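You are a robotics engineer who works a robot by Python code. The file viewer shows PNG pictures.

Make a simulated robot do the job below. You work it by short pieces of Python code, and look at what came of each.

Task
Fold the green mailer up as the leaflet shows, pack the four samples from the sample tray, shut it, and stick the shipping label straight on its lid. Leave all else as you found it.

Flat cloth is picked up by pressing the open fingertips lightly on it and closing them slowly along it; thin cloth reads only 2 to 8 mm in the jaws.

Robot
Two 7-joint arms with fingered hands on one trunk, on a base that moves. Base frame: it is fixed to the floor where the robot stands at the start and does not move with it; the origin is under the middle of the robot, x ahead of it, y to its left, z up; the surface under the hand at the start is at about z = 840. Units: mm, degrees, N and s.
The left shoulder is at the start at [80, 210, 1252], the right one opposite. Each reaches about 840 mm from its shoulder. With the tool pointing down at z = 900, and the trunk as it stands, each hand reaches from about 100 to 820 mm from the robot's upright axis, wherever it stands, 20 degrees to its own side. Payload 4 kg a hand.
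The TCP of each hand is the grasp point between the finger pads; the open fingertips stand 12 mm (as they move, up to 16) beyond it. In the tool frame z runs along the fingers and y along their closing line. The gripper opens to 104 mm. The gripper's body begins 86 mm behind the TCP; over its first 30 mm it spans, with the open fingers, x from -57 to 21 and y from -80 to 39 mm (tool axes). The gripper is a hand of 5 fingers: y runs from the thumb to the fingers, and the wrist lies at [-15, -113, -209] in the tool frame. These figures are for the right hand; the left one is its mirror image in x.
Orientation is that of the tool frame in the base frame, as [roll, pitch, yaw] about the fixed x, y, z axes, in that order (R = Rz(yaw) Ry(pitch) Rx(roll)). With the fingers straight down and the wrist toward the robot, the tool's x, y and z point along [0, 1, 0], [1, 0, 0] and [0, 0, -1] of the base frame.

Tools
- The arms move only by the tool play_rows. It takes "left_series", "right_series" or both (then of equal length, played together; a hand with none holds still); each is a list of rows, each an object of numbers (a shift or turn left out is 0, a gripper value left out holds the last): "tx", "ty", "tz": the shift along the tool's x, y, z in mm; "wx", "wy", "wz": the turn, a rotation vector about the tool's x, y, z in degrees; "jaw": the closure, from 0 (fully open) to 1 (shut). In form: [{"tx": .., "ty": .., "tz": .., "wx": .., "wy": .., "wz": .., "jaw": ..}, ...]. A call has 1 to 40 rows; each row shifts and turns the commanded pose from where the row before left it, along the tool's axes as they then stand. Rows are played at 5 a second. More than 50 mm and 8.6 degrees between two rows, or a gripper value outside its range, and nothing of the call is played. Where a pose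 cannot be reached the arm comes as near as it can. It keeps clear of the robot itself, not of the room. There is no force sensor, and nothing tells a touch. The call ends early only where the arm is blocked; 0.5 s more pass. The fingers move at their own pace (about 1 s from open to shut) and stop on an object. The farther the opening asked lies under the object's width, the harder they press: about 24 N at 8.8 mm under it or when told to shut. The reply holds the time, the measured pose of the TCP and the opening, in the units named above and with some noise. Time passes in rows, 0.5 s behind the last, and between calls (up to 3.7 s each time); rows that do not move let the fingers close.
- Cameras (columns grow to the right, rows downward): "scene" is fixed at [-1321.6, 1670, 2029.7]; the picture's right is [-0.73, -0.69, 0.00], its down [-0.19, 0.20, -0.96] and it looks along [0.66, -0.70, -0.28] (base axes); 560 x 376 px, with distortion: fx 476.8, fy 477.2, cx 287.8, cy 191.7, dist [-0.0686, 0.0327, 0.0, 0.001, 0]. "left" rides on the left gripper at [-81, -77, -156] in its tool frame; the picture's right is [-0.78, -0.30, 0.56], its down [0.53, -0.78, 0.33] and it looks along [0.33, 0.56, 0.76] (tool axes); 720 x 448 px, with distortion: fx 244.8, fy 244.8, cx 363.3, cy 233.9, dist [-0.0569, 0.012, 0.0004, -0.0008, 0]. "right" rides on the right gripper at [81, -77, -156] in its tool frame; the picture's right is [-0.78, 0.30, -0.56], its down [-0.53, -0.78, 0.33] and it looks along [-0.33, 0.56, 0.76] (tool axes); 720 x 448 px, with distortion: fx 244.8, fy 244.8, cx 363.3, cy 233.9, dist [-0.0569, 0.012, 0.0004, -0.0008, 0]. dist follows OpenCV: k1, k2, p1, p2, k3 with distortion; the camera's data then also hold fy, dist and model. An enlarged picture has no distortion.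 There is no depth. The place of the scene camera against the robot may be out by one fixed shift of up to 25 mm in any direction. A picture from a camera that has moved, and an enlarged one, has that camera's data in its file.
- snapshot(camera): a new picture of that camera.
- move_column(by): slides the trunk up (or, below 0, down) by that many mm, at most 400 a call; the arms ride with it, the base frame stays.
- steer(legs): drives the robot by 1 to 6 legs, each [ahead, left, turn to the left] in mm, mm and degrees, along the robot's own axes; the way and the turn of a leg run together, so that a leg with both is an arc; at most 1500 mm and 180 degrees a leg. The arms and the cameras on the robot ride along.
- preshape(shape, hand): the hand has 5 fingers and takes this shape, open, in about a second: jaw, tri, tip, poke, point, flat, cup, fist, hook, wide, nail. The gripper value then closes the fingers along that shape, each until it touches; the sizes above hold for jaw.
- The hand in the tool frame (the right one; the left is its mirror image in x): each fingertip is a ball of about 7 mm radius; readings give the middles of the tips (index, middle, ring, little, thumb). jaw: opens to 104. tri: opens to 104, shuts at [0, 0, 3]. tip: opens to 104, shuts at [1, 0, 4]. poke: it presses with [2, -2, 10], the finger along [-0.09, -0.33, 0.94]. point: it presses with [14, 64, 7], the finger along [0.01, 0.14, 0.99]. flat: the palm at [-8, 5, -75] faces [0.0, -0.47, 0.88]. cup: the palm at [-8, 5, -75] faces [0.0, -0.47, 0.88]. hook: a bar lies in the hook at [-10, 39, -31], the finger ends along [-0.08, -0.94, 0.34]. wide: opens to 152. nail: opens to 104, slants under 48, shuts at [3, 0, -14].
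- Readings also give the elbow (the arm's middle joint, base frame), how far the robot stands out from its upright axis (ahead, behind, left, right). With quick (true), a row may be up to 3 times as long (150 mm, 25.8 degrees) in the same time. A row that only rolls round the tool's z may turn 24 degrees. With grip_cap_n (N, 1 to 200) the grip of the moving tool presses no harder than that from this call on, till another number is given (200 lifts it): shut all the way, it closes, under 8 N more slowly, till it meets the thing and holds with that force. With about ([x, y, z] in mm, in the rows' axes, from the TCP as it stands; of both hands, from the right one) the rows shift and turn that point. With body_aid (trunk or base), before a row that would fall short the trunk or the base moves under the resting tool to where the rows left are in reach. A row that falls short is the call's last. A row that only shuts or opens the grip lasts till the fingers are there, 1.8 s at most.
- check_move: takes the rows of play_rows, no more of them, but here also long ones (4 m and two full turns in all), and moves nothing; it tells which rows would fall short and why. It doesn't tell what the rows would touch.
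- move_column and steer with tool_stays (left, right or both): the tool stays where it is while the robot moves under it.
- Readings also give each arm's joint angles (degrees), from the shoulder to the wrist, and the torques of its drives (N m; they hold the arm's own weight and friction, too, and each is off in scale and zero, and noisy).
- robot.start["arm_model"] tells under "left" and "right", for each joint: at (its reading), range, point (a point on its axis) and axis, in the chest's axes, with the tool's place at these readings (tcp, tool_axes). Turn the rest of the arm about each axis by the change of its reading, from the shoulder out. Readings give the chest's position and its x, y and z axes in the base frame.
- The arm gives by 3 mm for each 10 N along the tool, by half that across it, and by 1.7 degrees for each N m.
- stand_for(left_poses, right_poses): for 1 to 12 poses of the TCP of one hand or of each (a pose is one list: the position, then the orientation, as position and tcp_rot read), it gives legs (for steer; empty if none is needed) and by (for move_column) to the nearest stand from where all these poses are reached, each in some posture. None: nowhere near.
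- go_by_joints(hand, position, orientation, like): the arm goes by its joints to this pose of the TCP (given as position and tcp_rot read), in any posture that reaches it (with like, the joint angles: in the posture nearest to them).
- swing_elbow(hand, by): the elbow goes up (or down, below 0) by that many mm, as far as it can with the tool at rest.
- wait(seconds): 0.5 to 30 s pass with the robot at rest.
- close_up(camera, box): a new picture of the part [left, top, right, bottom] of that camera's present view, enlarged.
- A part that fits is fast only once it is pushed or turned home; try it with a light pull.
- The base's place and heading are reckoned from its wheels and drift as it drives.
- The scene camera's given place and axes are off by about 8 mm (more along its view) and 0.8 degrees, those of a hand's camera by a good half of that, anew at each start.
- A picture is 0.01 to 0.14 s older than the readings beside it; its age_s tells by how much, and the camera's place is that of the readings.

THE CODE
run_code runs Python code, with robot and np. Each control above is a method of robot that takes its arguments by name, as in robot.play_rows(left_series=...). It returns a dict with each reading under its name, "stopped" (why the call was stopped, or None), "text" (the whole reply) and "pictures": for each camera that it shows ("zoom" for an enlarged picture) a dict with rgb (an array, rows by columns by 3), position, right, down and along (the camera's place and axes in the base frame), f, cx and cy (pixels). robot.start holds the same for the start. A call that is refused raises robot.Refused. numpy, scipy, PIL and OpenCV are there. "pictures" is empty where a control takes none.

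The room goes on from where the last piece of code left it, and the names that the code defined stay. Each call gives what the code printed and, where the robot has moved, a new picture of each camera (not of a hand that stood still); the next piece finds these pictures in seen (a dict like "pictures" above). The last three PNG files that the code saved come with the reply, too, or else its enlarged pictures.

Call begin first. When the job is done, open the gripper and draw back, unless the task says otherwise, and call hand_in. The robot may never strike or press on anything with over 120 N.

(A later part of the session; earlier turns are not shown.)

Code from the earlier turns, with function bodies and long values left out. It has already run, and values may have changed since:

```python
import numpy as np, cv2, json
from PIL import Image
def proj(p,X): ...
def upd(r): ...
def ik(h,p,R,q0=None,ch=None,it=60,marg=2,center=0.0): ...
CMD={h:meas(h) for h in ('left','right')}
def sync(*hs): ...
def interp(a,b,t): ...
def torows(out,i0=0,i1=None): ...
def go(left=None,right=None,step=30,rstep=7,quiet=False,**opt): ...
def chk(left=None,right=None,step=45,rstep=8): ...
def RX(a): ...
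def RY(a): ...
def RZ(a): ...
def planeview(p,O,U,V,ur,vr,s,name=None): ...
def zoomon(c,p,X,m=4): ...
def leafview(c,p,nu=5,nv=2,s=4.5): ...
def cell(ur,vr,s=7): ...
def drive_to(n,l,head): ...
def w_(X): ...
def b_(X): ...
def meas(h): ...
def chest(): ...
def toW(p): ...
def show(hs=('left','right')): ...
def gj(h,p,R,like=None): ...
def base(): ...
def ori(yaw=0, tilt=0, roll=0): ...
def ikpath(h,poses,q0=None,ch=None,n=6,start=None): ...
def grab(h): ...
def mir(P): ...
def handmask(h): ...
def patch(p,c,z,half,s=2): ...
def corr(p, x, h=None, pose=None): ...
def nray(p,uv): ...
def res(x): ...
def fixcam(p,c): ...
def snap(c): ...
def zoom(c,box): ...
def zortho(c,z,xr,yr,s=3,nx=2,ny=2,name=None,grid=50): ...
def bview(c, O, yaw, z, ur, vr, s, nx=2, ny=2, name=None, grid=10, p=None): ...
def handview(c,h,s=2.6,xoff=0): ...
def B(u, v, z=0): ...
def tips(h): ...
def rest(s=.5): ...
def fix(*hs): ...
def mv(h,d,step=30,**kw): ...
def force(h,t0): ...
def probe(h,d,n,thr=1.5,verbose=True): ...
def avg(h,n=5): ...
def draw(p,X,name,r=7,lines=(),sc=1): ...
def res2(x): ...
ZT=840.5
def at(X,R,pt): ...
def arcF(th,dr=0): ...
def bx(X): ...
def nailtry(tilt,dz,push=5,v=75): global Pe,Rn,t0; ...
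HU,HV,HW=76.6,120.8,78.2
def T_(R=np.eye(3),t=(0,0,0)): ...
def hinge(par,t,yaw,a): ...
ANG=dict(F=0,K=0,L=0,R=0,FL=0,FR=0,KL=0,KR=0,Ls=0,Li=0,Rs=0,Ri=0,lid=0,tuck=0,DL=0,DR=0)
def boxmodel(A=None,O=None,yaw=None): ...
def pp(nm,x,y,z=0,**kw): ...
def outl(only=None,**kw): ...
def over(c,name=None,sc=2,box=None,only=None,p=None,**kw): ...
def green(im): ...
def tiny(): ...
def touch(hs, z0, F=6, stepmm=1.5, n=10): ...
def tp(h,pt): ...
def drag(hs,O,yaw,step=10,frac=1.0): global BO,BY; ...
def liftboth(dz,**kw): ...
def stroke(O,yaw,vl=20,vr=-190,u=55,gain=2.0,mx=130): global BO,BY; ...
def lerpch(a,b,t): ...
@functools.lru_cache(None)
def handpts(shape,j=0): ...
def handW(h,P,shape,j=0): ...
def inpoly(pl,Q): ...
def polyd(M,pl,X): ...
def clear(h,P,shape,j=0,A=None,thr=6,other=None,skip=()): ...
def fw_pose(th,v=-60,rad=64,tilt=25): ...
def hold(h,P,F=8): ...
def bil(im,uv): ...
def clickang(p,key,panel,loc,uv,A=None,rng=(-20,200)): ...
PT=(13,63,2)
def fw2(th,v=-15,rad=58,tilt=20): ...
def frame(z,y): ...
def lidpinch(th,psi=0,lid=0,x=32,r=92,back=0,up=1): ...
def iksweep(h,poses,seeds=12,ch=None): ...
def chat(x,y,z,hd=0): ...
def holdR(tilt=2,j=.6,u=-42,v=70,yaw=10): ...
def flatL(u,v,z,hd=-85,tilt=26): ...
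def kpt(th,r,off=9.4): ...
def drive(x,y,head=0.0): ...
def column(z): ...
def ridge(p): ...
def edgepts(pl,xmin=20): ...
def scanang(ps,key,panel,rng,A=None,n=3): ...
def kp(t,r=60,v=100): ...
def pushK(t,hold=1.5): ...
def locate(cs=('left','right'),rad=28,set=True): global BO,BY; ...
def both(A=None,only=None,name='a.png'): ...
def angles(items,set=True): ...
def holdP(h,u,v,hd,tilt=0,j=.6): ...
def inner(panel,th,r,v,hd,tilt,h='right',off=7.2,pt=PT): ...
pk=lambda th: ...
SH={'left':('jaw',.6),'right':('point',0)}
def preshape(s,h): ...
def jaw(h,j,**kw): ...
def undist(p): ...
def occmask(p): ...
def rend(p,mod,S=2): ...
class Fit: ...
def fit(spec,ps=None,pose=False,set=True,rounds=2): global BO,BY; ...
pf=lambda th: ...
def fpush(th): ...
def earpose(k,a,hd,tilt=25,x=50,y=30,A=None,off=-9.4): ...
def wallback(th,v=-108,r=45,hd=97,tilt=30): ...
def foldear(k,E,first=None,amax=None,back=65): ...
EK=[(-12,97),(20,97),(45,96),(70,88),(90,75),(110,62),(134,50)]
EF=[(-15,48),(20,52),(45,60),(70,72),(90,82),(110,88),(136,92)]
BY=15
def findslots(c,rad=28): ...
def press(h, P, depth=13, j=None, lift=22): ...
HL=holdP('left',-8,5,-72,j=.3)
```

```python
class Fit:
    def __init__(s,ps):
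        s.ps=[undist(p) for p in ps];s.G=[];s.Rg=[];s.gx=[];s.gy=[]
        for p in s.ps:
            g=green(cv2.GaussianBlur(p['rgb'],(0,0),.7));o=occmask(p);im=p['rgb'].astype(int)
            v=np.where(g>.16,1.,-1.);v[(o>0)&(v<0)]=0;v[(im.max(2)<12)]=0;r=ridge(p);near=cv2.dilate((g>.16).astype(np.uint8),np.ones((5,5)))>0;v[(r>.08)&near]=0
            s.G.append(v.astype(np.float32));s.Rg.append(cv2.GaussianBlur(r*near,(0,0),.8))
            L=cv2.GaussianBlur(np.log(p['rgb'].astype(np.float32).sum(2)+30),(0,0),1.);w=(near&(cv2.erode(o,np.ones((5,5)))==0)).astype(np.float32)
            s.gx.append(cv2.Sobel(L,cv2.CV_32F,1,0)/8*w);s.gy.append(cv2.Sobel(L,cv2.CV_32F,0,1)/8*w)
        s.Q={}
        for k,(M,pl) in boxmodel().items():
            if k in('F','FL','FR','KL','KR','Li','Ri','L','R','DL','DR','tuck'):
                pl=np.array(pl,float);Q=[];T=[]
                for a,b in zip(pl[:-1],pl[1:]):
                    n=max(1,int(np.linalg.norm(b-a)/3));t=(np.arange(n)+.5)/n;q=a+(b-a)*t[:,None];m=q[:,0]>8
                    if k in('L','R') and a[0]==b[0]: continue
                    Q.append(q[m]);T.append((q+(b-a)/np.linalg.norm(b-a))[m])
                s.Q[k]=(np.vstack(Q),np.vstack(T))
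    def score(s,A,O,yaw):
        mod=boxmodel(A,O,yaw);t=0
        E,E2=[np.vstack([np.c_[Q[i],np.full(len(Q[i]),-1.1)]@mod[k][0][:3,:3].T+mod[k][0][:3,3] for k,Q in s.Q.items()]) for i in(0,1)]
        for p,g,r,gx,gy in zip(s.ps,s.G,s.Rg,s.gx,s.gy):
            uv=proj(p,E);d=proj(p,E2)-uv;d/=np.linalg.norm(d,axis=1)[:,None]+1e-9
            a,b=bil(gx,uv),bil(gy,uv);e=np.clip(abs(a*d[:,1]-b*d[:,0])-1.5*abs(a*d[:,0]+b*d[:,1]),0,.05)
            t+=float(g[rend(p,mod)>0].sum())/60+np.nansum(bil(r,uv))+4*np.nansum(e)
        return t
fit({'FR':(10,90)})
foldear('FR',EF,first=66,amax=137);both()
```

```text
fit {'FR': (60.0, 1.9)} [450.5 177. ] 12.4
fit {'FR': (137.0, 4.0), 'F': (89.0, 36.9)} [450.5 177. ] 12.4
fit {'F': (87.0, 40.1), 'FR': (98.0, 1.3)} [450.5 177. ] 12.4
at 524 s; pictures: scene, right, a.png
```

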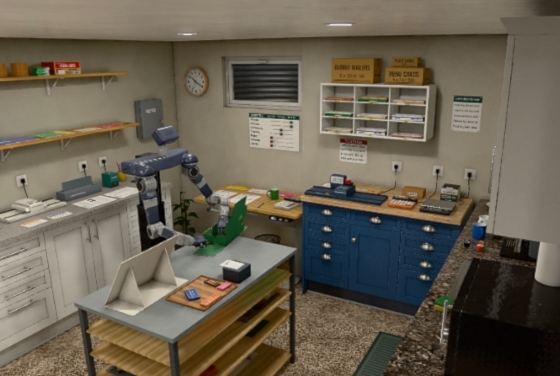

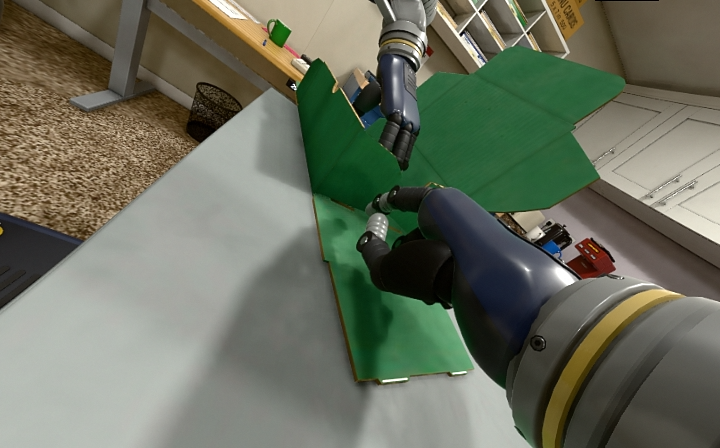

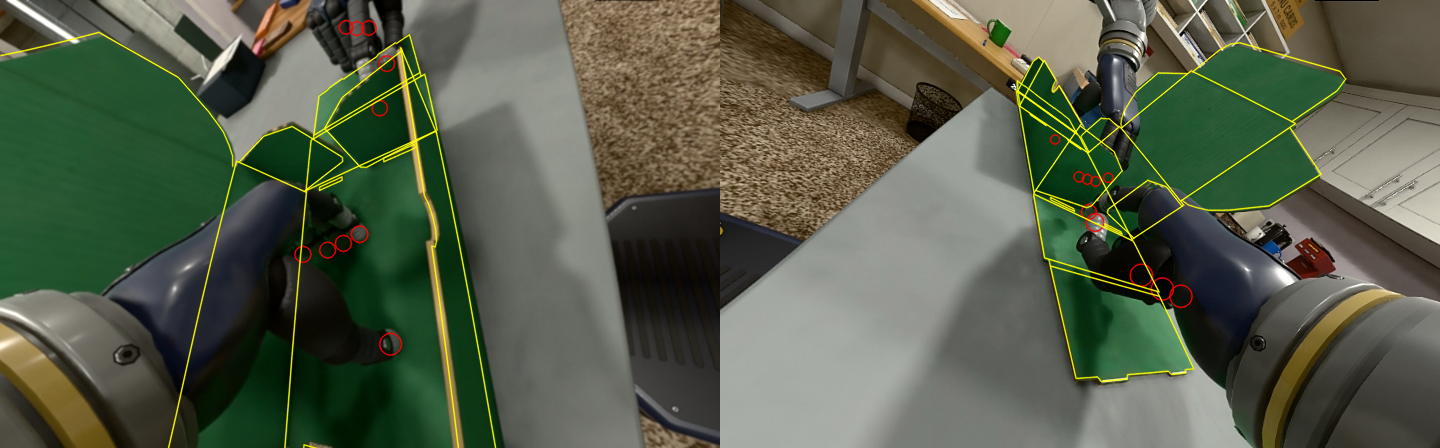

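```python
go(right=[(CMD['right'][0]+[0,-40,20],CMD['right'][1]),([390,-20,1020],ori(40,10))],quiet=True)
mv('left',[0,0,25],step=8,quiet=True);go(left=[(CMD['left'][0]+[-10,0,90],CMD['left'][1]),([390,300,1010],ori(-40,10))],quiet=True)
r=upd(robot.steer(legs=[[0,150,0]],tool_stays='both'));print(r['stopped'],base());sync()
preshape('point','left');preshape('jaw','right');jaw('right',.3);show()
fit({'K':(60,100),'F':(70,110),'KR':(70,120),'FR':(70,120)},pose=True);both()
HR=holdP('right',-8,-5,66,j=.3)
print(clear('right',HR,'jaw',.3,thr=10,A={'FL':136,'KL':134,'K':92}),ik('right',*HR))
for k,E in(('KL',EK),('FL',EF)):
    for a,hd in E[::2]:
        P=earpose(k,a,hd);print(k,a,clear('left',P,'point',A={k:max(a,0)},thr=8,other=('right',HR,'jaw',.3)),ik('left',*P))
```

```text
None (array([ 29.9, 230.6]), 0.39999999999997726)
left p [ 390.   299.6 1009. ] rel [  0.  -10.  -39.6] err [ 0.2  0.  -0.1] 0.0 w 95.9 q [ 64.  32. -86. 136.  34. -83.  10.]
right p [ 392.3  -19.3 1016.3] rel [  0.1 -10.   40.1] err [0.1 0.2 0. ] 0.0 w 73.0 q [  46.   15.   -7.  127.   55. -116.  -42.]
fit {'K': (77.0, 138.5), 'F': (88.0, 74.7), 'KR': (90.0, 18.7), 'FR': (98.0, 9.4)} [450. 175.] 13.0
base:index3:0 TABLE:index3:2 (array([ 20.7,  14.9, -32.1,  94.8,  41.5, -90. , -60.5]), 0.030756109670496554)
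KL -12 KL:index1:8 (array([ 53.9,  47.4, -75.1,  54.9, 110.7, -78.2, -99.4]), 0.020700613485414392)
KL 45 KL:index3:0 (array([ 66.8,  43. , -82.9,  71.1, 106.6, -75.4, -92.7]), 0.00021423995468751675)
KL 90 KL:index3:0 (array([  93.5,   39. , -109.2,   96.4,   95.4,  -49. ,  -73.7]), 0.00013186063892878691)
KL 134 KL:index3:0 (array([ 103.5,   37.8, -136. ,  110.6,   30. ,  -20.3,   -5.2]), 0.13513249535095714)
FL -15  (array([ 105. ,   64.9, -145. ,  122.7,   52.1,  -15.3,  -12.2]), 69.29091101769006)
FL 45 FL:index3:0 (array([ 105. ,   63. , -145. ,  113.7,  -57.2,    9.9,   88.6]), 10.194125894972595)
FL 90 FL:index3:0 (array([  99.3,   43.5, -119.7,  100.2,  100.9,  -48.8,  -81.4]), 0.19284100524320716)
FL 136 FL:index3:0 (array([  86. ,   37.4, -109.3,   94.8,   96.9,  -57.3,  -80.8]), 0.007243990062818184)
at 538 s; pictures: scene, right, left, a.png
```

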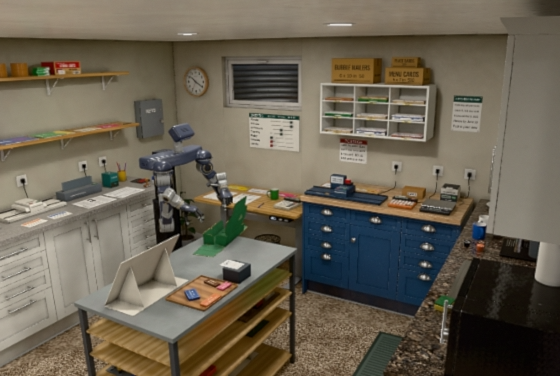

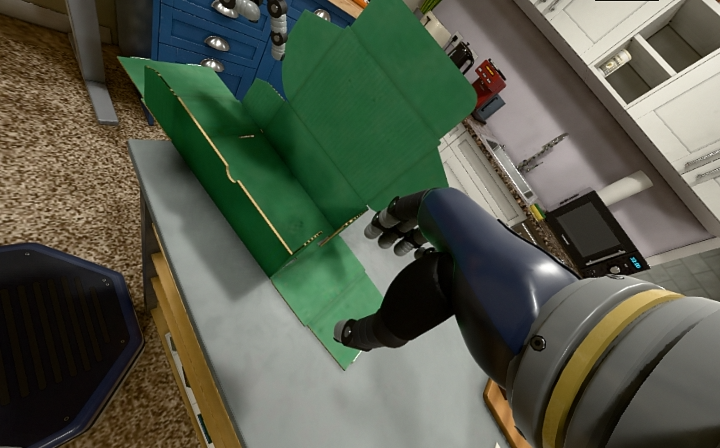

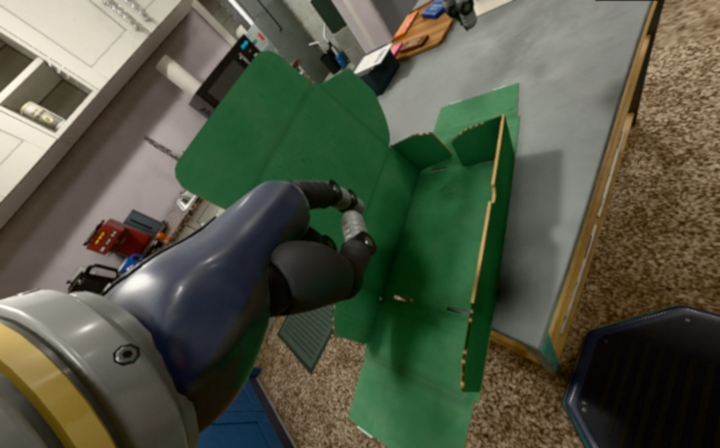

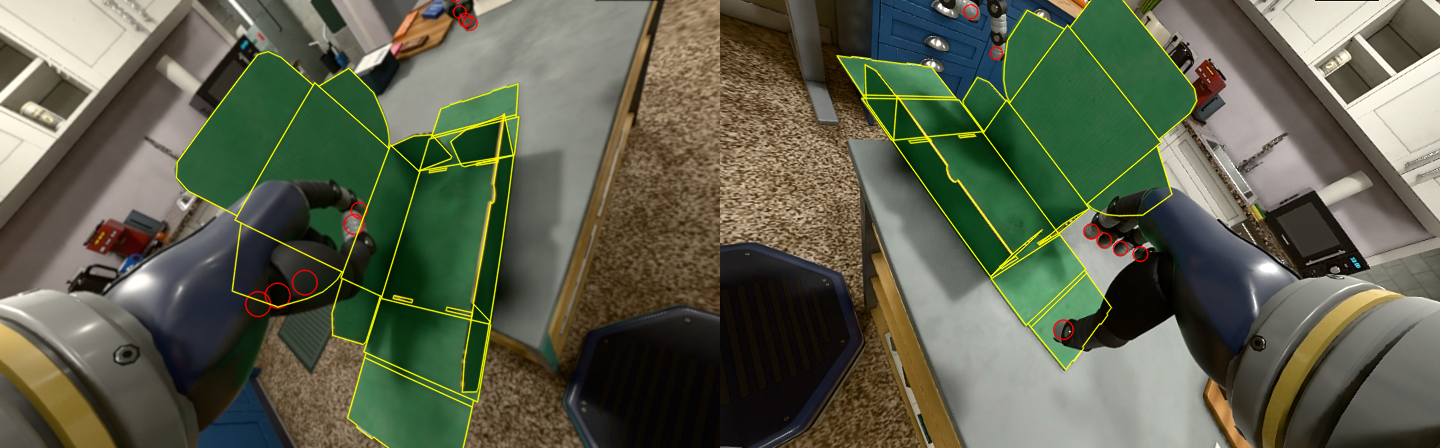

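```python
r=upd(robot.steer(legs=[[-60,-10,0]],tool_stays='both'));print(r['stopped'],base());sync()
r=upd(robot.swing_elbow(hand='right',by=60));sync()
go(right=[(HR[0]+[0,0,105],HR[1]),(HR[0]+[0,0,20],HR[1])],left=[at(B(20,225,130),ori(BY-70,20),tp('left',PT))],quiet=True)
press('right',HR,15)
EK=[(-12,100),(20,100),(45,97),(70,88),(90,75),(110,62),(135,52)]
r=go(left=[at(B(105,220,50),ori(BY-98,25),tp('left',PT)),earpose('KL',-12,100)],step=20)
if not r['bad']:
    fix('left');foldear('KL',EK,amax=135)
both()
```

```text
None (array([-29.1, 218.3]), 0.39999999999997726)
right hold lag 14.4 tips z [10.9 11.3 14.8 27.7 11.6]
left p [522.7 419.1 843.5] rel [  0. -25. -87.] err [0.1 1.8 0.8] 0.0 w 95.9 q [  33.   56.  -61.   26.  112.  -87. -110.]
fit {'KL': (141.0, 2.8), 'K': (77.0, 175.5)} [450. 175.] 13.0
fit {'K': (76.0, 268.0), 'KL': (97.0, 15.3)} [450. 175.] 13.0
at 563 s; pictures: scene, right, left, a.png
```

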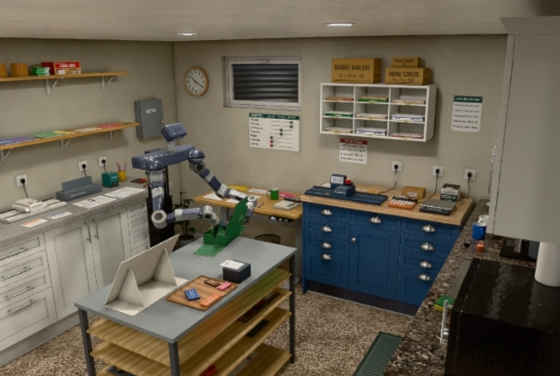

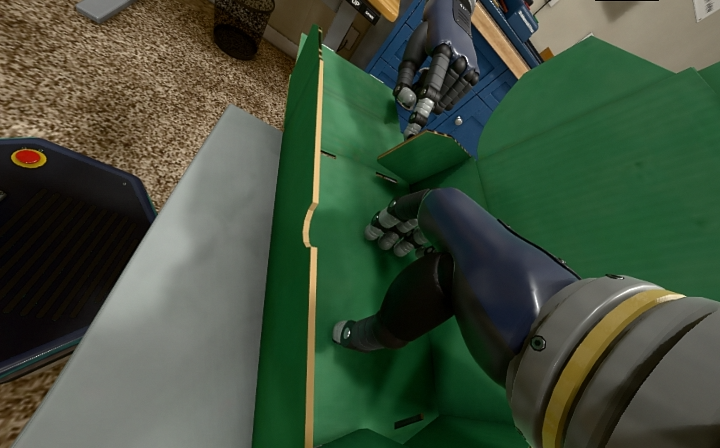

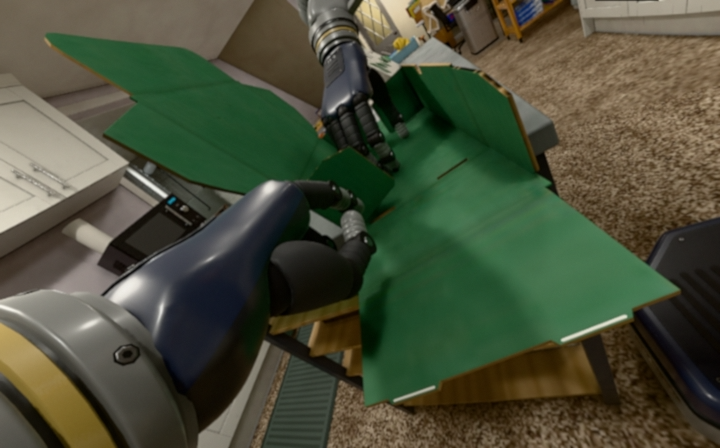

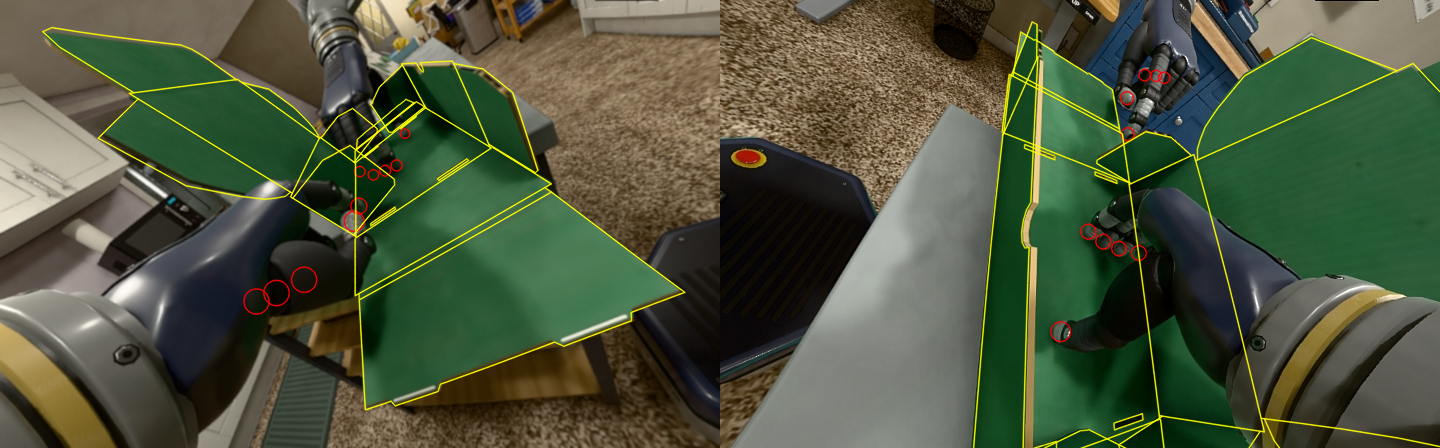

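```python
def pathclear(h,poses,shape,j=0,A=None,thr=3,skip=(),n=5):
    cur=CMD[h];o='right' if h=='left' else 'left';bad=[]
    for i,P in enumerate(poses):
        for k in range(1,n+1):
            Q=interp(cur,(np.array(P[0],float),P[1]),k/n);c=clear(h,Q,shape,j,A=A,thr=thr,skip=skip,other=(o,meas(o))+SH[o])
            if c: bad.append(f'[{i}.{k}] {c}')
        cur=(np.array(P[0],float),P[1])
    print('path',h,'; '.join(bad[::max(1,len(bad)//8)]) or 'clear');return bad
PTL=tp('left',PT)
def wallbackL(th,v=100,r=50,hd=100,tilt=30): return at(pp('K',r,v,-9.4,A={'K':th}),ori(BY-hd,tilt),PTL)
pa=[at(B(60,165,42),ori(BY-90,30),PTL),at(B(115,165,42),ori(BY-100,30),PTL),wallbackL(62)]
if not pathclear('left',pa,'point'):
    go(left=pa,step=15,quiet=True);go(left=[wallbackL(t) for t in(76,85,91)],step=4,quiet=True);rest(.5);fit({'K':(70,105)})
    go(left=[wallbackL(70)],step=6,quiet=True);rest(.5);fit({'K':(70,105),'KL':(70,120)})
both()
```

```text
path left clear
fit {'K': (90.0, 121.0)} [450. 175.] 13.0
fit {'K': (85.0, 83.9), 'KL': (97.0, 13.3)} [450. 175.] 13.0
at 571 s; pictures: scene, left, a.png
```

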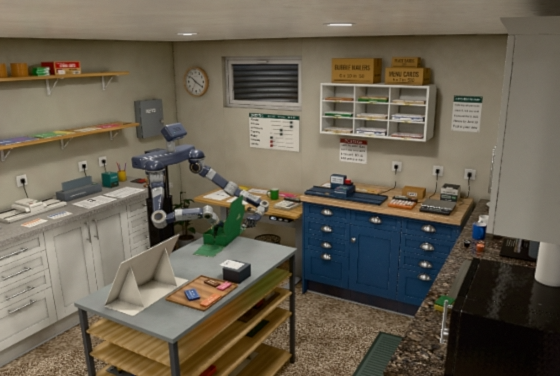

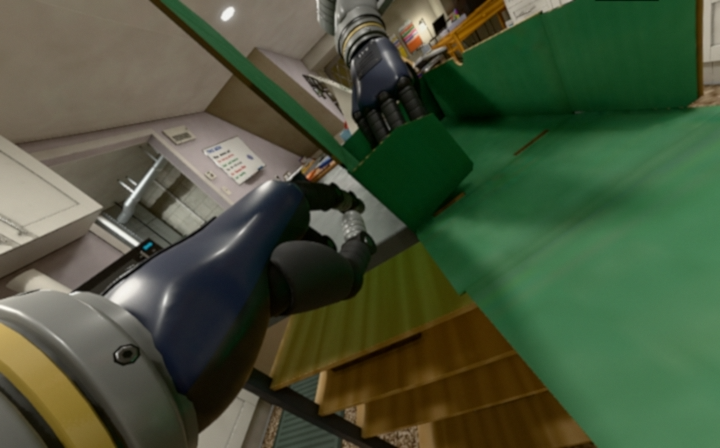

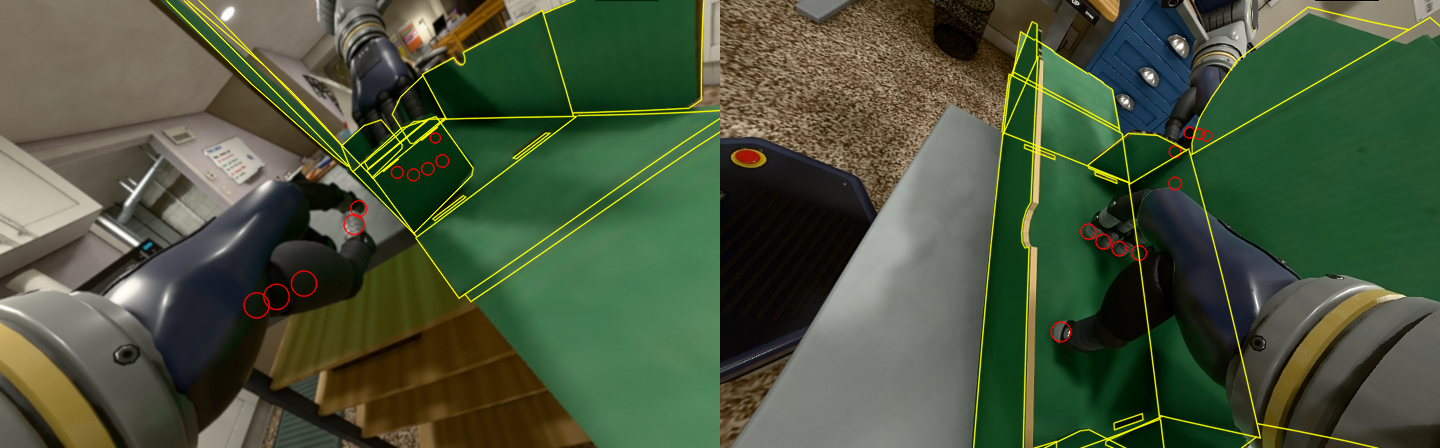

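```python
go(left=[wallbackL(t) for t in(85,92,97)],step=4,quiet=True);rest(2);fit({'K':(70,105),'lid':(-8,8)})
go(left=[wallbackL(70)],step=6,quiet=True);rest(.5);fit({'K':(70,105),'lid':(-8,8)})
EF=[(-15,60),(20,62),(45,68),(70,76),(90,84),(110,90),(136,94)]
pa=[at(B(112,170,45),ori(BY-100,30),PTL),at(B(60,215,45),ori(BY-90,28),PTL),at(B(-100,218,45),ori(BY-62,25),PTL),earpose('FL',-15,60)]
print(ikpath('left',pa))
if not pathclear('left',pa,'point'):
    r=go(left=pa,step=20)
    if not r['bad']:
        fix('left');foldear('FL',EF,amax=134)
both()
```

```text
fit {'K': (96.0, 86.4), 'lid': (0.0, 77.1)} [450. 175.] 13.0
fit {'K': (85.0, 92.4), 'lid': (-3.0, 66.6)} [450. 175.] 13.0
[(array([  30.,   59.,  -62.,   16.,  120.,  -91., -115.]), 0.0), (array([ 61.,  46., -70.,  56., 109., -81., -99.]), 0.0), (array([ 107.,   73., -144.,  111.,  158.,  -19., -124.]), 0.0), (array([ 104.,   63., -147.,  113.,  147.,   -7., -116.]), 0.2)]
path left clear
left p [285.2 362.2 847.1] rel [ -0.1 -25.1 -47.2] err [-0.7 -1.2 -0. ] 0.3 w 0.1 q [ 105.   62. -147.  113.  140.   -7. -110.]
fit {'FL': (135.0, 5.5), 'F': (92.0, 41.1)} [450. 175.] 13.0
fit {'F': (92.0, 28.6), 'FL': (93.0, 4.6)} [450. 175.] 13.0
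at 592 s; pictures: scene, left, a.png
```

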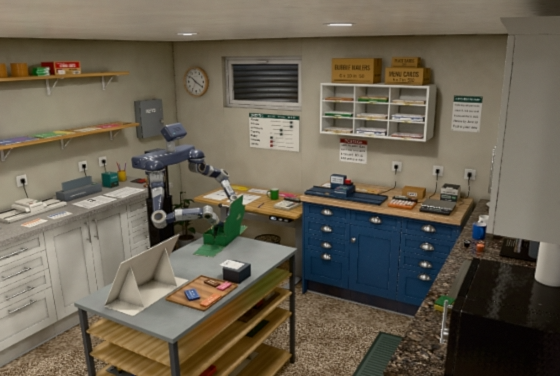

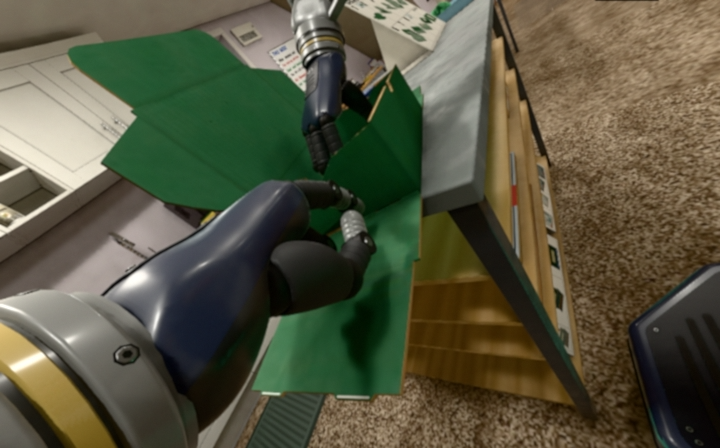

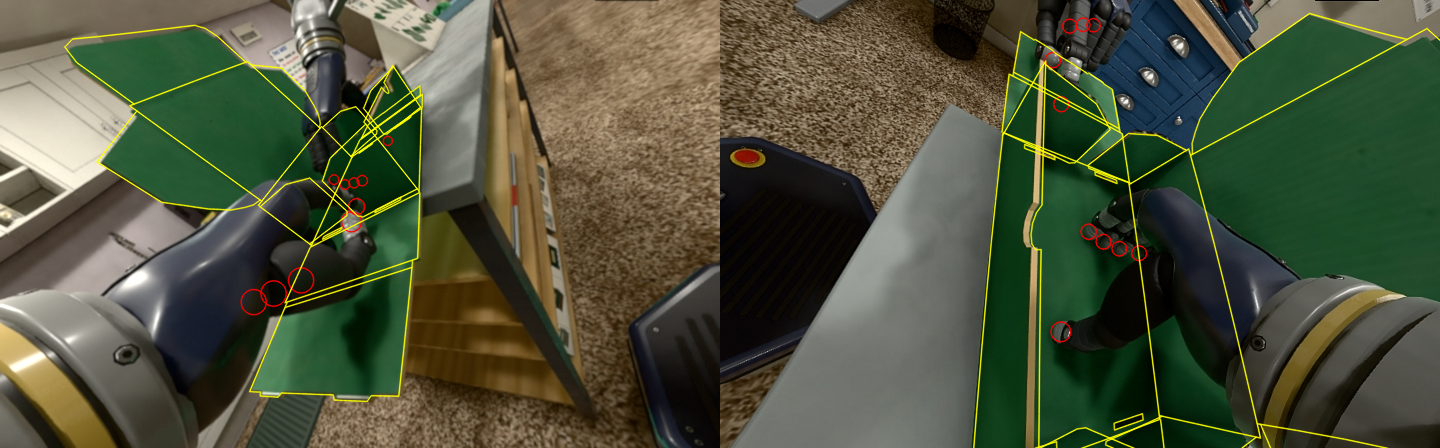

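```python
go(left=[at(B(-30,200,70),ori(BY-80,25),PTL),at(B(0,230,170),ori(BY-80,5),PTL)],quiet=True)
preshape('flat','left');rest()
locate(rad=18)
fit({'F':(80,100),'K':(76,96),'lid':(-8,8),'FL':(80,110),'KL':(80,110)})
print([scanang([snap(c)],'F','F',(75,105),n=1) for c in('left','right')])
p=snap('left');z=zoomon('left',p,[B(a,b,c) for a in(-90,90) for b in(90,140) for c in(0,85)])
_=draw(z,[],'a.png',lines=outl(('F','K','FL','KL','base','slot11','slot-11','L')),sc=1.6)
```

```text
pose [450.6 174.7] 13.08 n 3 res [1.1 1.  0.2] [(1, 1), (1, 1), (1, -1)]
fit {'F': (91.0, 41.5), 'K': (84.0, 194.9), 'lid': (-2.0, 130.3), 'FL': (91.0, 7.1), 'KL': (97.0, 16.4)} [450.6 174.7] 13.1
[[(18.9, 91.5)], [(13.7, 90.5)]]
at 595 s; pictures: scene, left, a.png
```

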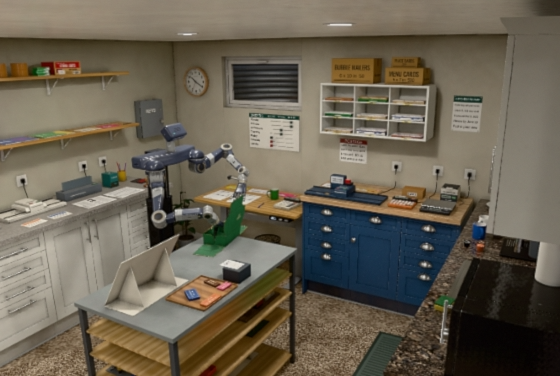

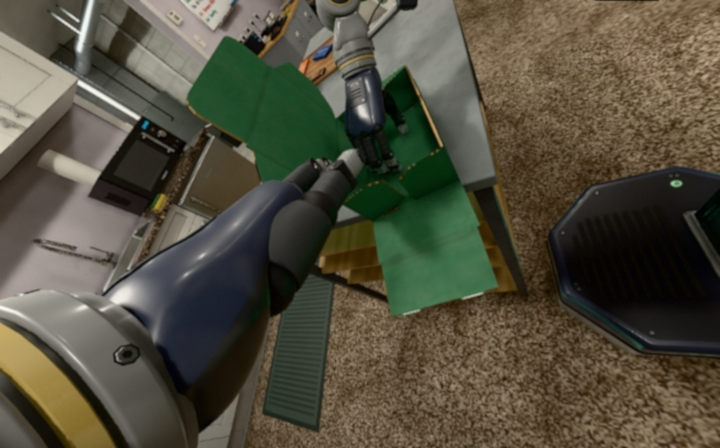

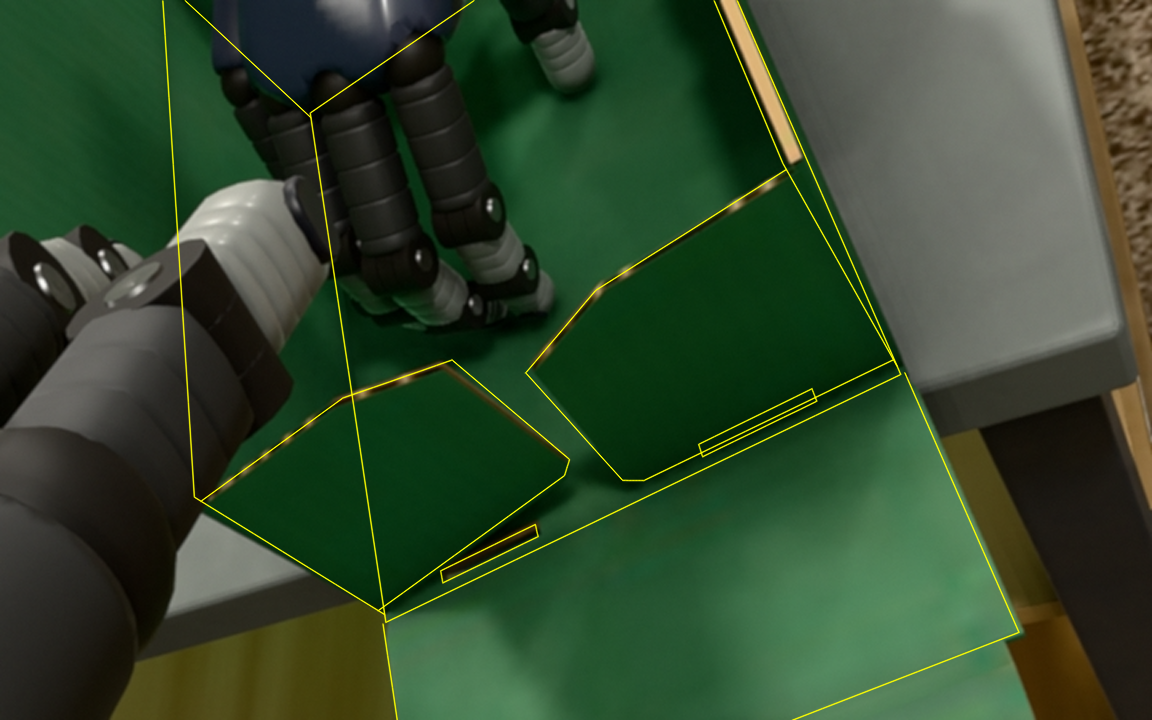

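```python
mv('right',[0,0,22],step=8,quiet=True);jaw('right',.55)
HR=holdP('right',-8,-42,66);print(clear('right',HR,'jaw',.55,thr=8))
go(right=(HR[0]+[0,0,12],HR[1]),step=15,quiet=True);press('right',HR,14)
FM=(-11,105.8,-18.8)
def sidepose(s,L,phi,tilt,r=42,hd=90,u=0,off=-9.4):
    h='left' if s=='L' else 'right';sg=-1 if s=='L' else 1
    A={s:L,s+'s':phi/2,s+'i':phi/2};X=pp(s+'i',r,sg*u,off,A=A)
    return at(X,ori(BY+sg*hd,tilt),tp(h,FM)),A
seq=[(0,0,30),(15,3,30),(30,8,30),(45,12,28),(60,15,26),(75,18,24),(88,22,20)]
for q in seq:
    P,A=sidepose('L',*q,u=3);print(q,clear('left',P,'flat',A=A,thr=5),ik('left',*P)[1].__round__(1))
P0_=sidepose('L',-7,0,30,u=3)[0];out=RZ(BY)@np.array([0,1,0])
pa=[(P0_[0]+out*60+[0,0,90],P0_[1]),(P0_[0]+out*60,P0_[1]),P0_];print(ikpath('left',pa));pathclear('left',pa,'flat')
```

```text
base:index3:-0 TABLE:index3:2
right hold lag 13.0 tips z [ 9.9  9.7 14.6 26.7 10.8]
(0, 0, 30) Li:middle2:-7 0.0
(15, 3, 30) Li:middle3:-0 0.2
(30, 8, 30) Li:middle3:-1 0.0
(45, 12, 28) Li:middle3:-1 0.0
(60, 15, 26) Li:middle3:-1 0.0
(75, 18, 24) Li:middle3:-1 0.0
(88, 22, 20) Li:middle3:-1 0.1
[(array([  81.,   63., -111.,   56.,  145.,  -81., -120.]), 0.1), (array([  69.,   52., -110.,   32.,  145.,  -86., -133.]), 0.0), (array([  71.,   51., -111.,   44.,  144.,  -75., -128.]), 0.2)]
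path left clear
at 602 s; pictures: scene, right
```

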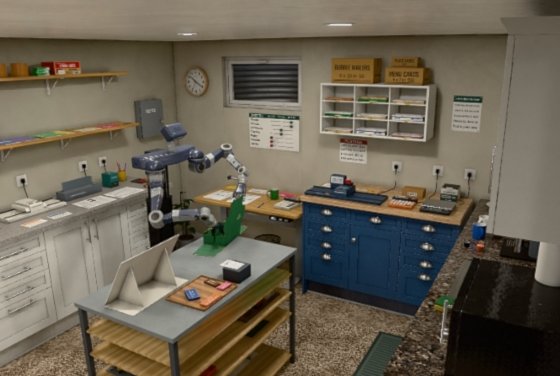

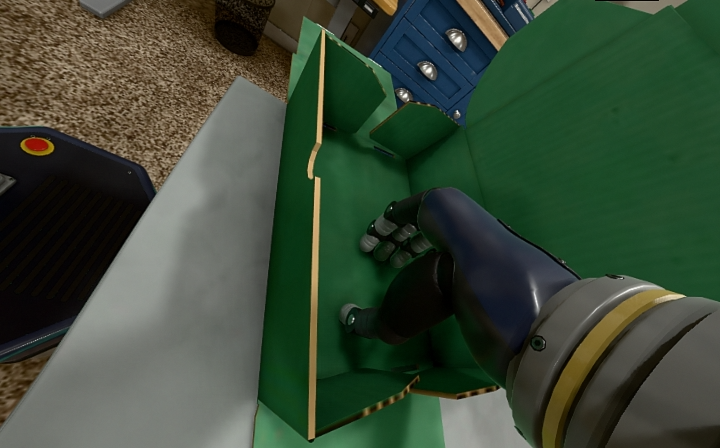

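```python
r=go(left=pa,step=20)
if not r['bad']:
    fix('left');r=go(left=[sidepose('L',*q,u=3)[0] for q in seq],step=9);rest(.5)
    ANG.update(L=85,Ls=10,Li=10);fit({'L':(60,100),'Ls':(-10,50),'Li':(-10,50)},rounds=3)
both()
```

```text
left p [367.5 495.5 746.1] rel [ -0.  -29.9 -76.7] err [-1.   3.  -2.6] 0.2 w 96.1 q [  71.   48. -105.   42.  137.  -78. -127.]
left p [395.6 376.8 916.5] rel [  0.  -20.2 -76.9] err [ 0.3 -0.6 -0.1] 0.2 w 96.1 q [  70.   70. -109.   92.  129.  -47.  -83.]
fit {'L': (91.0, 9.9), 'Ls': (10.0, 9.7), 'Li': (10.0, 9.0)} [450.6 174.7] 13.1
at 614 s; pictures: scene, left, a.png
```

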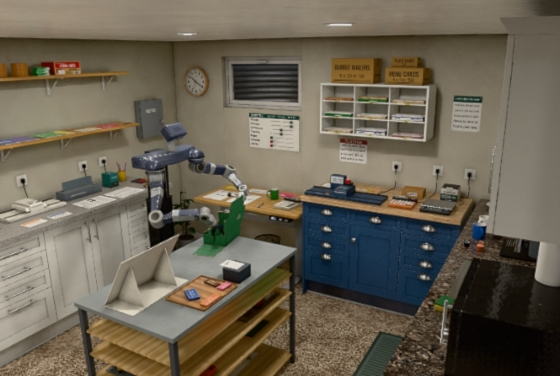

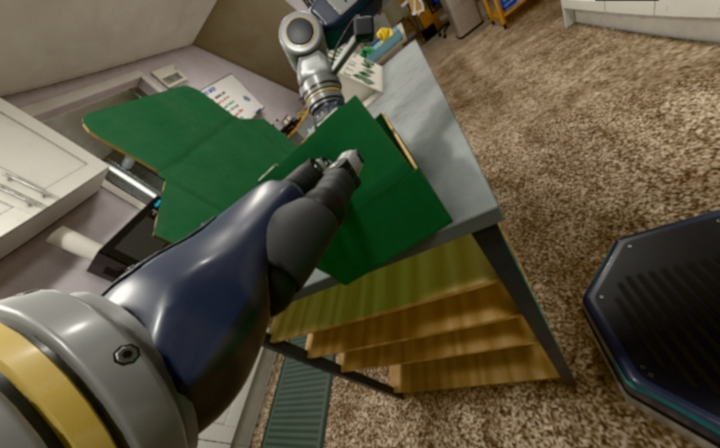

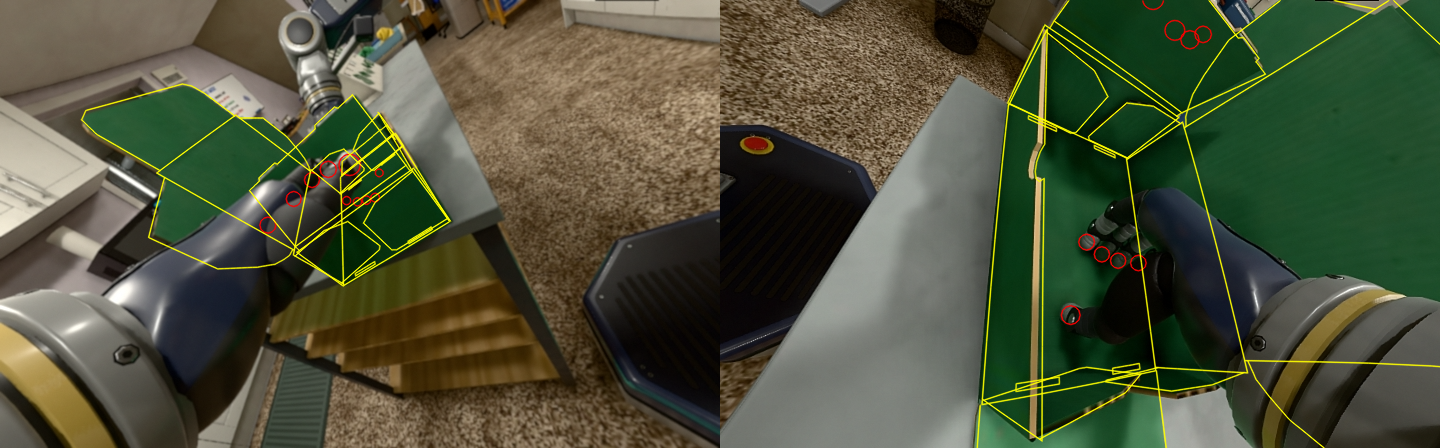

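```python
seq2=[(91,35,16),(91,50,12),(91,65,8),(91,80,3),(91,95,0),(91,108,-3)]
for q in seq2[::2]+seq2[-1:]:
    P,A=sidepose('L',*q,u=3,r=48);print(q,clear('left',P,'flat',A=A,thr=5,other=('right',meas('right'),'jaw',.55)),ik('left',*P)[1].__round__(1))
r=go(left=[sidepose('L',*q,u=3,r=48)[0] for q in seq2],step=7);rest(.5)
ANG.update(L=91,Ls=50,Li=50);fit({'Li':(20,90),'Ls':(20,90),'L':(75,100),'F':(80,100),'K':(76,96)},rounds=3);both()
```

```text
(91, 35, 16) Li:middle3:-1 0.0
(91, 65, 8) Li:middle3:-1 0.0
(91, 95, 0) Li:middle3:-0 0.0
(91, 108, -3) Li:middle3:-0 0.0
left p [404.1 340.1 906.7] rel [  0.3   2.4 -76.6] err [ 0.3 -0.7  1.5] 0.7 w 96.1 q [  46.   92. -120.   96.  118.  -32.  -48.]
fit {'Li': (49.0, 15.7), 'Ls': (50.0, 13.6), 'L': (91.0, 16.1), 'F': (90.0, 32.2), 'K': (85.0, 132.5)} [450.6 174.7] 13.1
at 618 s; pictures: scene, left, a.png
```

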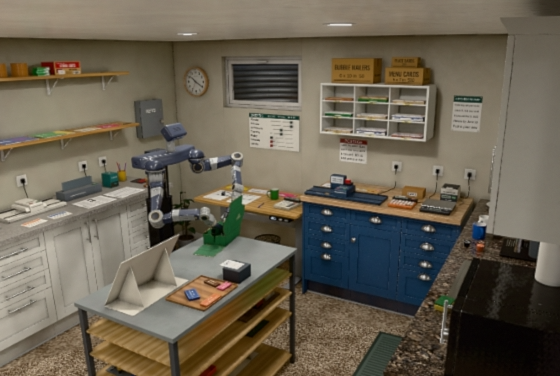

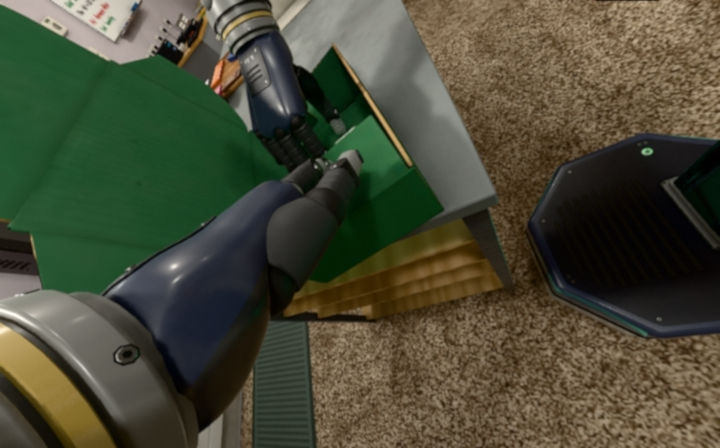

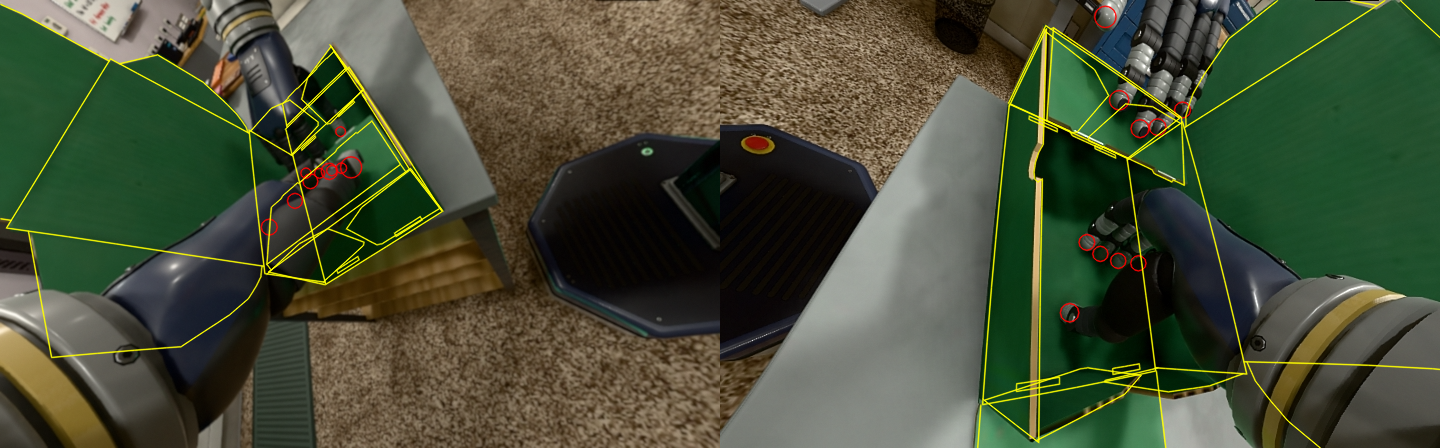

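```python
r=go(left=[sidepose('L',*q,u=3,r=48)[0] for q in[(91,80,3),(88,55,8),(75,35,12),(55,25,15),(40,15,15)]],step=9,quiet=True);rest(.5)
ANG.update(L=60,Ls=15,Li=15);fit({'L':(30,95),'Li':(-5,60),'Ls':(-5,60)},rounds=4)
go(left=(CMD['left'][0]+RZ(BY)@np.array([0,15,50]),ori(BY-90,10)),quiet=True);preshape('jaw','left');rest()
fit({'L':(30,95),'Li':(-5,60),'Ls':(-5,60)},rounds=4);both()
```

```text
fit {'L': (93.0, 1.3), 'Li': (15.0, 12.7), 'Ls': (15.0, 12.9)} [450.6 174.7] 13.1
fit {'L': (66.0, 3.4), 'Li': (42.0, 19.7), 'Ls': (15.0, 20.5)} [450.6 174.7] 13.1
at 628 s; pictures: scene, left, a.png
```

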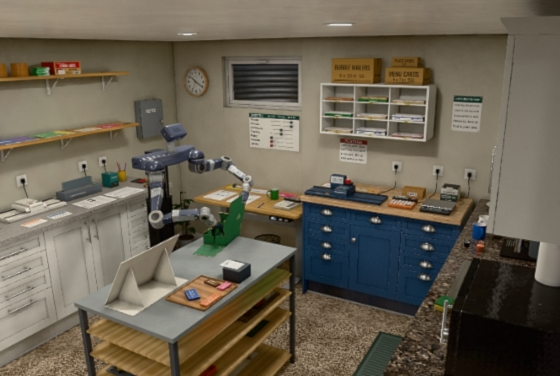

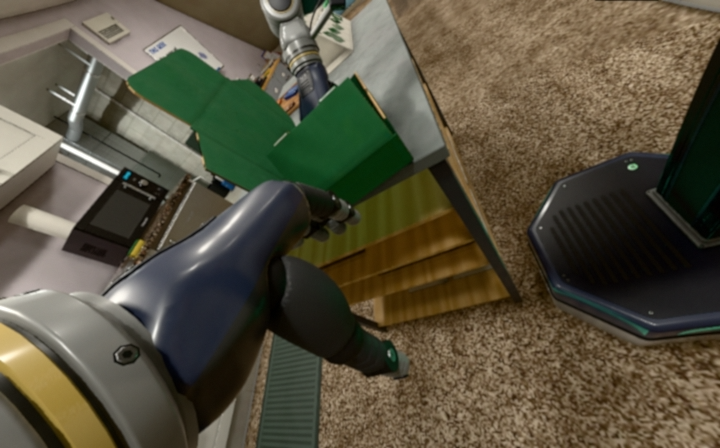

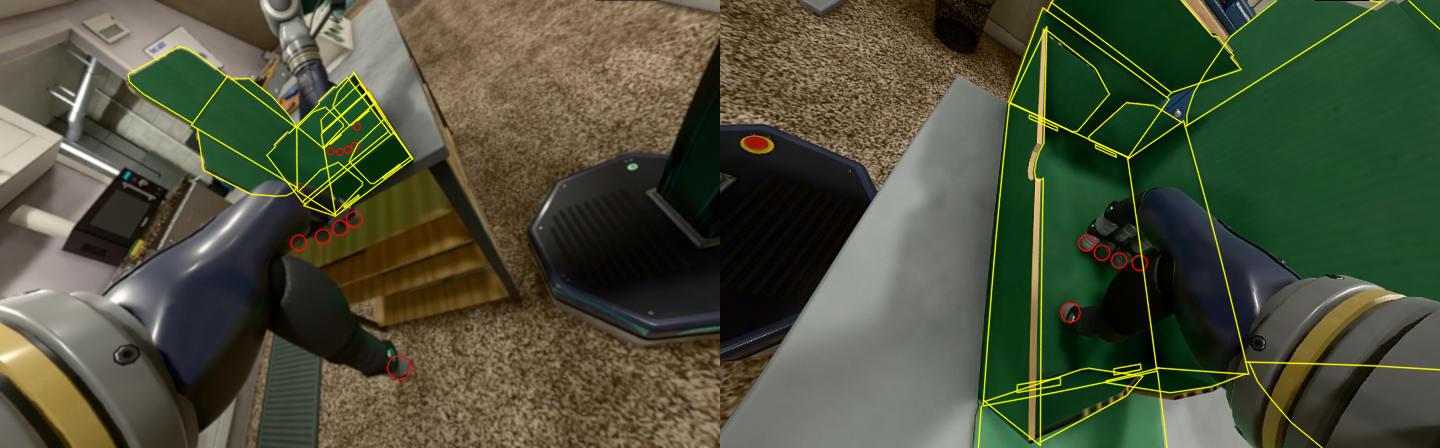

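```python
def pinchpose(s,L,phi,tilt,r=50,gap=0,u=0,fs=.42):
    h='left' if s=='L' else 'right';sg=1 if s=='L' else -1
    a1=min(90,phi*fs+max(0,phi-100)*.18);A={s:L,s+'s':a1,s+'i':phi-a1};Xf=bx(pp(s+'i',r,0,-9.4,A=A));Xf[0]=u
    yd=np.array([0,-sg*np.cos(np.radians(tilt)),np.sin(np.radians(tilt))])
    n=np.array([0,sg*np.sin(np.radians(L)),-np.cos(np.radians(L))]);c=np.array([0,sg*HV,2.2])
    w2=((Xf-c)@n-(9.6+gap))/(yd@n);j=float(np.clip(1-(w2-14)/104,0,1));w2=104*(1-j)+14
    P=at(B(*Xf),ori(BY-sg*90,tilt),tp(h,(-5,w2/2,3.5)));return (P[0],P[1],j),A,round(float((Xf-yd*w2)[2]))
SQ=[(66,57,32,48,8),(80,62,32,48,6),(91,70,32,48,5),(91,90,30,50,2),(91,105,26,50,0),(91,120,20,50,0),(91,135,14,50,0),(91,150,8,52,0),(91,165,3,54,0),(91,180,0,55,0)]
for q in SQ:
    P,A,zt=pinchpose('L',*q);print(q,round(P[2],2),zt,clear('left',P,'jaw',round(P[2],2),A=A,thr=4,other=('right',meas('right'),'jaw',.55)),ik('left',*P[:2]))
```

```text
(66, 57, 32, 48, 8) 0.6 96 Li:index3:-0 (array([  69. ,   65.9, -104.3,   92.5,  137. ,  -46.7,  -86.7]), 0.009316498386916333)
(80, 62, 32, 48, 6) 0.55 91 Li:index3:-0 (array([  64. ,   64.7, -104.2,   92.2,  135.2,  -42.2,  -84.4]), 0.02895000796484121)
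(91, 70, 32, 48, 5) 0.45 73 Li:index3:-0 (array([  60.3,   62.4, -104.5,   90.3,  133.8,  -39.4,  -84.4]), 0.16488578118024735)
(91, 90, 30, 50, 2) 0.4 56 L:thumb3:3 Li:index3:-0 (array([  58.1,   62. , -105.7,   88.9,  132.1,  -37.7,  -83.6]), 0.00036033179272887313)
(91, 105, 26, 50, 0) 0.43 49 L:thumb3:2 Li:middle3:0 (array([  55.4,   64.7, -107.4,   89. ,  129.6,  -35. ,  -79.3]), 0.0005111782796972029)
(91, 120, 20, 50, 0) 0.49 44 L:thumb3:1 Li:index3:-0 (array([  51.4,   70. , -110.3,   89.8,  126.2,  -31.5,  -71.6]), 0.0023749342855068916)
(91, 135, 14, 50, 0) 0.56 40 L:thumb3:2 Li:middle3:0 (array([  47.1,   75.6, -113.5,   90.3,  123.1,  -28.8,  -63.5]), 0.02488345336490835)
(91, 150, 8, 52, 0) 0.65 35 L:thumb3:1 Li:middle3:-0 (array([  42.3,   80.8, -117.1,   90.3,  120. ,  -26.9,  -55.2]), 0.14925273400722347)
(91, 165, 3, 54, 0) 0.76 30 FL:thumb3:3 L:thumb3:-0 Li:middle3:-1 (array([  38.4,   84.6, -120.2,   89.9,  117.7,  -26.3,  -48.7]), 0.0012301603030118904)
(91, 180, 0, 55, 0) 0.89 26 FL:thumb3:1 KL:middle3:-4 L:thumb3:-2 Li:little3:-1 (array([  36.6,   86.5, -122. ,   89.8,  116.4,  -26.4,  -45.5]), 0.004605228484864742)
at 628 s; pictures: none, as the robot has not moved
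```

```python
jaw('left',.45)
PS=[pinchpose('L',*q,u=2)[0] for q in SQ]
P=PS[0];jaw_=.45
P0_=at(P[0]+P[1]@tp('left',(-5,27.8,3.5)),P[1],tp('left',(-5,35.6,3.5)))
r=go(left=[(P0_[0]+RZ(BY)@np.array([0,25,20]),P0_[1])],step=20);fix('left')
r=go(left=[P0_]+PS[2:8],step=6);SH['left']=('jaw',round(PS[7][2],2));rest(.7)
print(bx(tips('left')))
ANG.update(L=91,Ls=70,Li=80);fit({'Li':(50,110),'L':(75,100),'F':(80,100),'K':(76,96)},rounds=2)
p=snap('right');z=zoomon('right',p,[B(a,b,c) for a in(-90,90) for b in(30,140) for c in(0,95)])
Image.fromarray(np.hstack([z['rgb'],draw(z,[],None,lines=outl(('F','K','Li','base','slot11','slot-11','L')))])).save('a.png')
```

```text
left p [405.2 360.  969.9] rel [ -0.1 -31.8 -76.9] err [ 0.9 -0.8 -0.6] 0.2 w 57.0 q [  73.   68. -103.   92.  138.  -52.  -87.]
left p [424.8 275.4 886.1] rel [  0.1  -8.4 -76.7] err [ 1.  -1.3  3.7] 0.5 w 39.7 q [  41.   82. -119.   89.  125.  -25.  -58.]
[[ -7.3  80.7  44.5]
 [ 10.2  81.1  44.3]
 [ 26.5  79.8  48.3]
 [ 41.5  85.4  60.2]
 [ -1.8 128.5  38.7]]
fit {'Li': (79.0, 4.9), 'L': (93.0, 16.0), 'F': (90.0, 39.5), 'K': (86.0, 116.7)} [450.6 174.7] 13.1
at 641 s; pictures: scene, left, a.png
```

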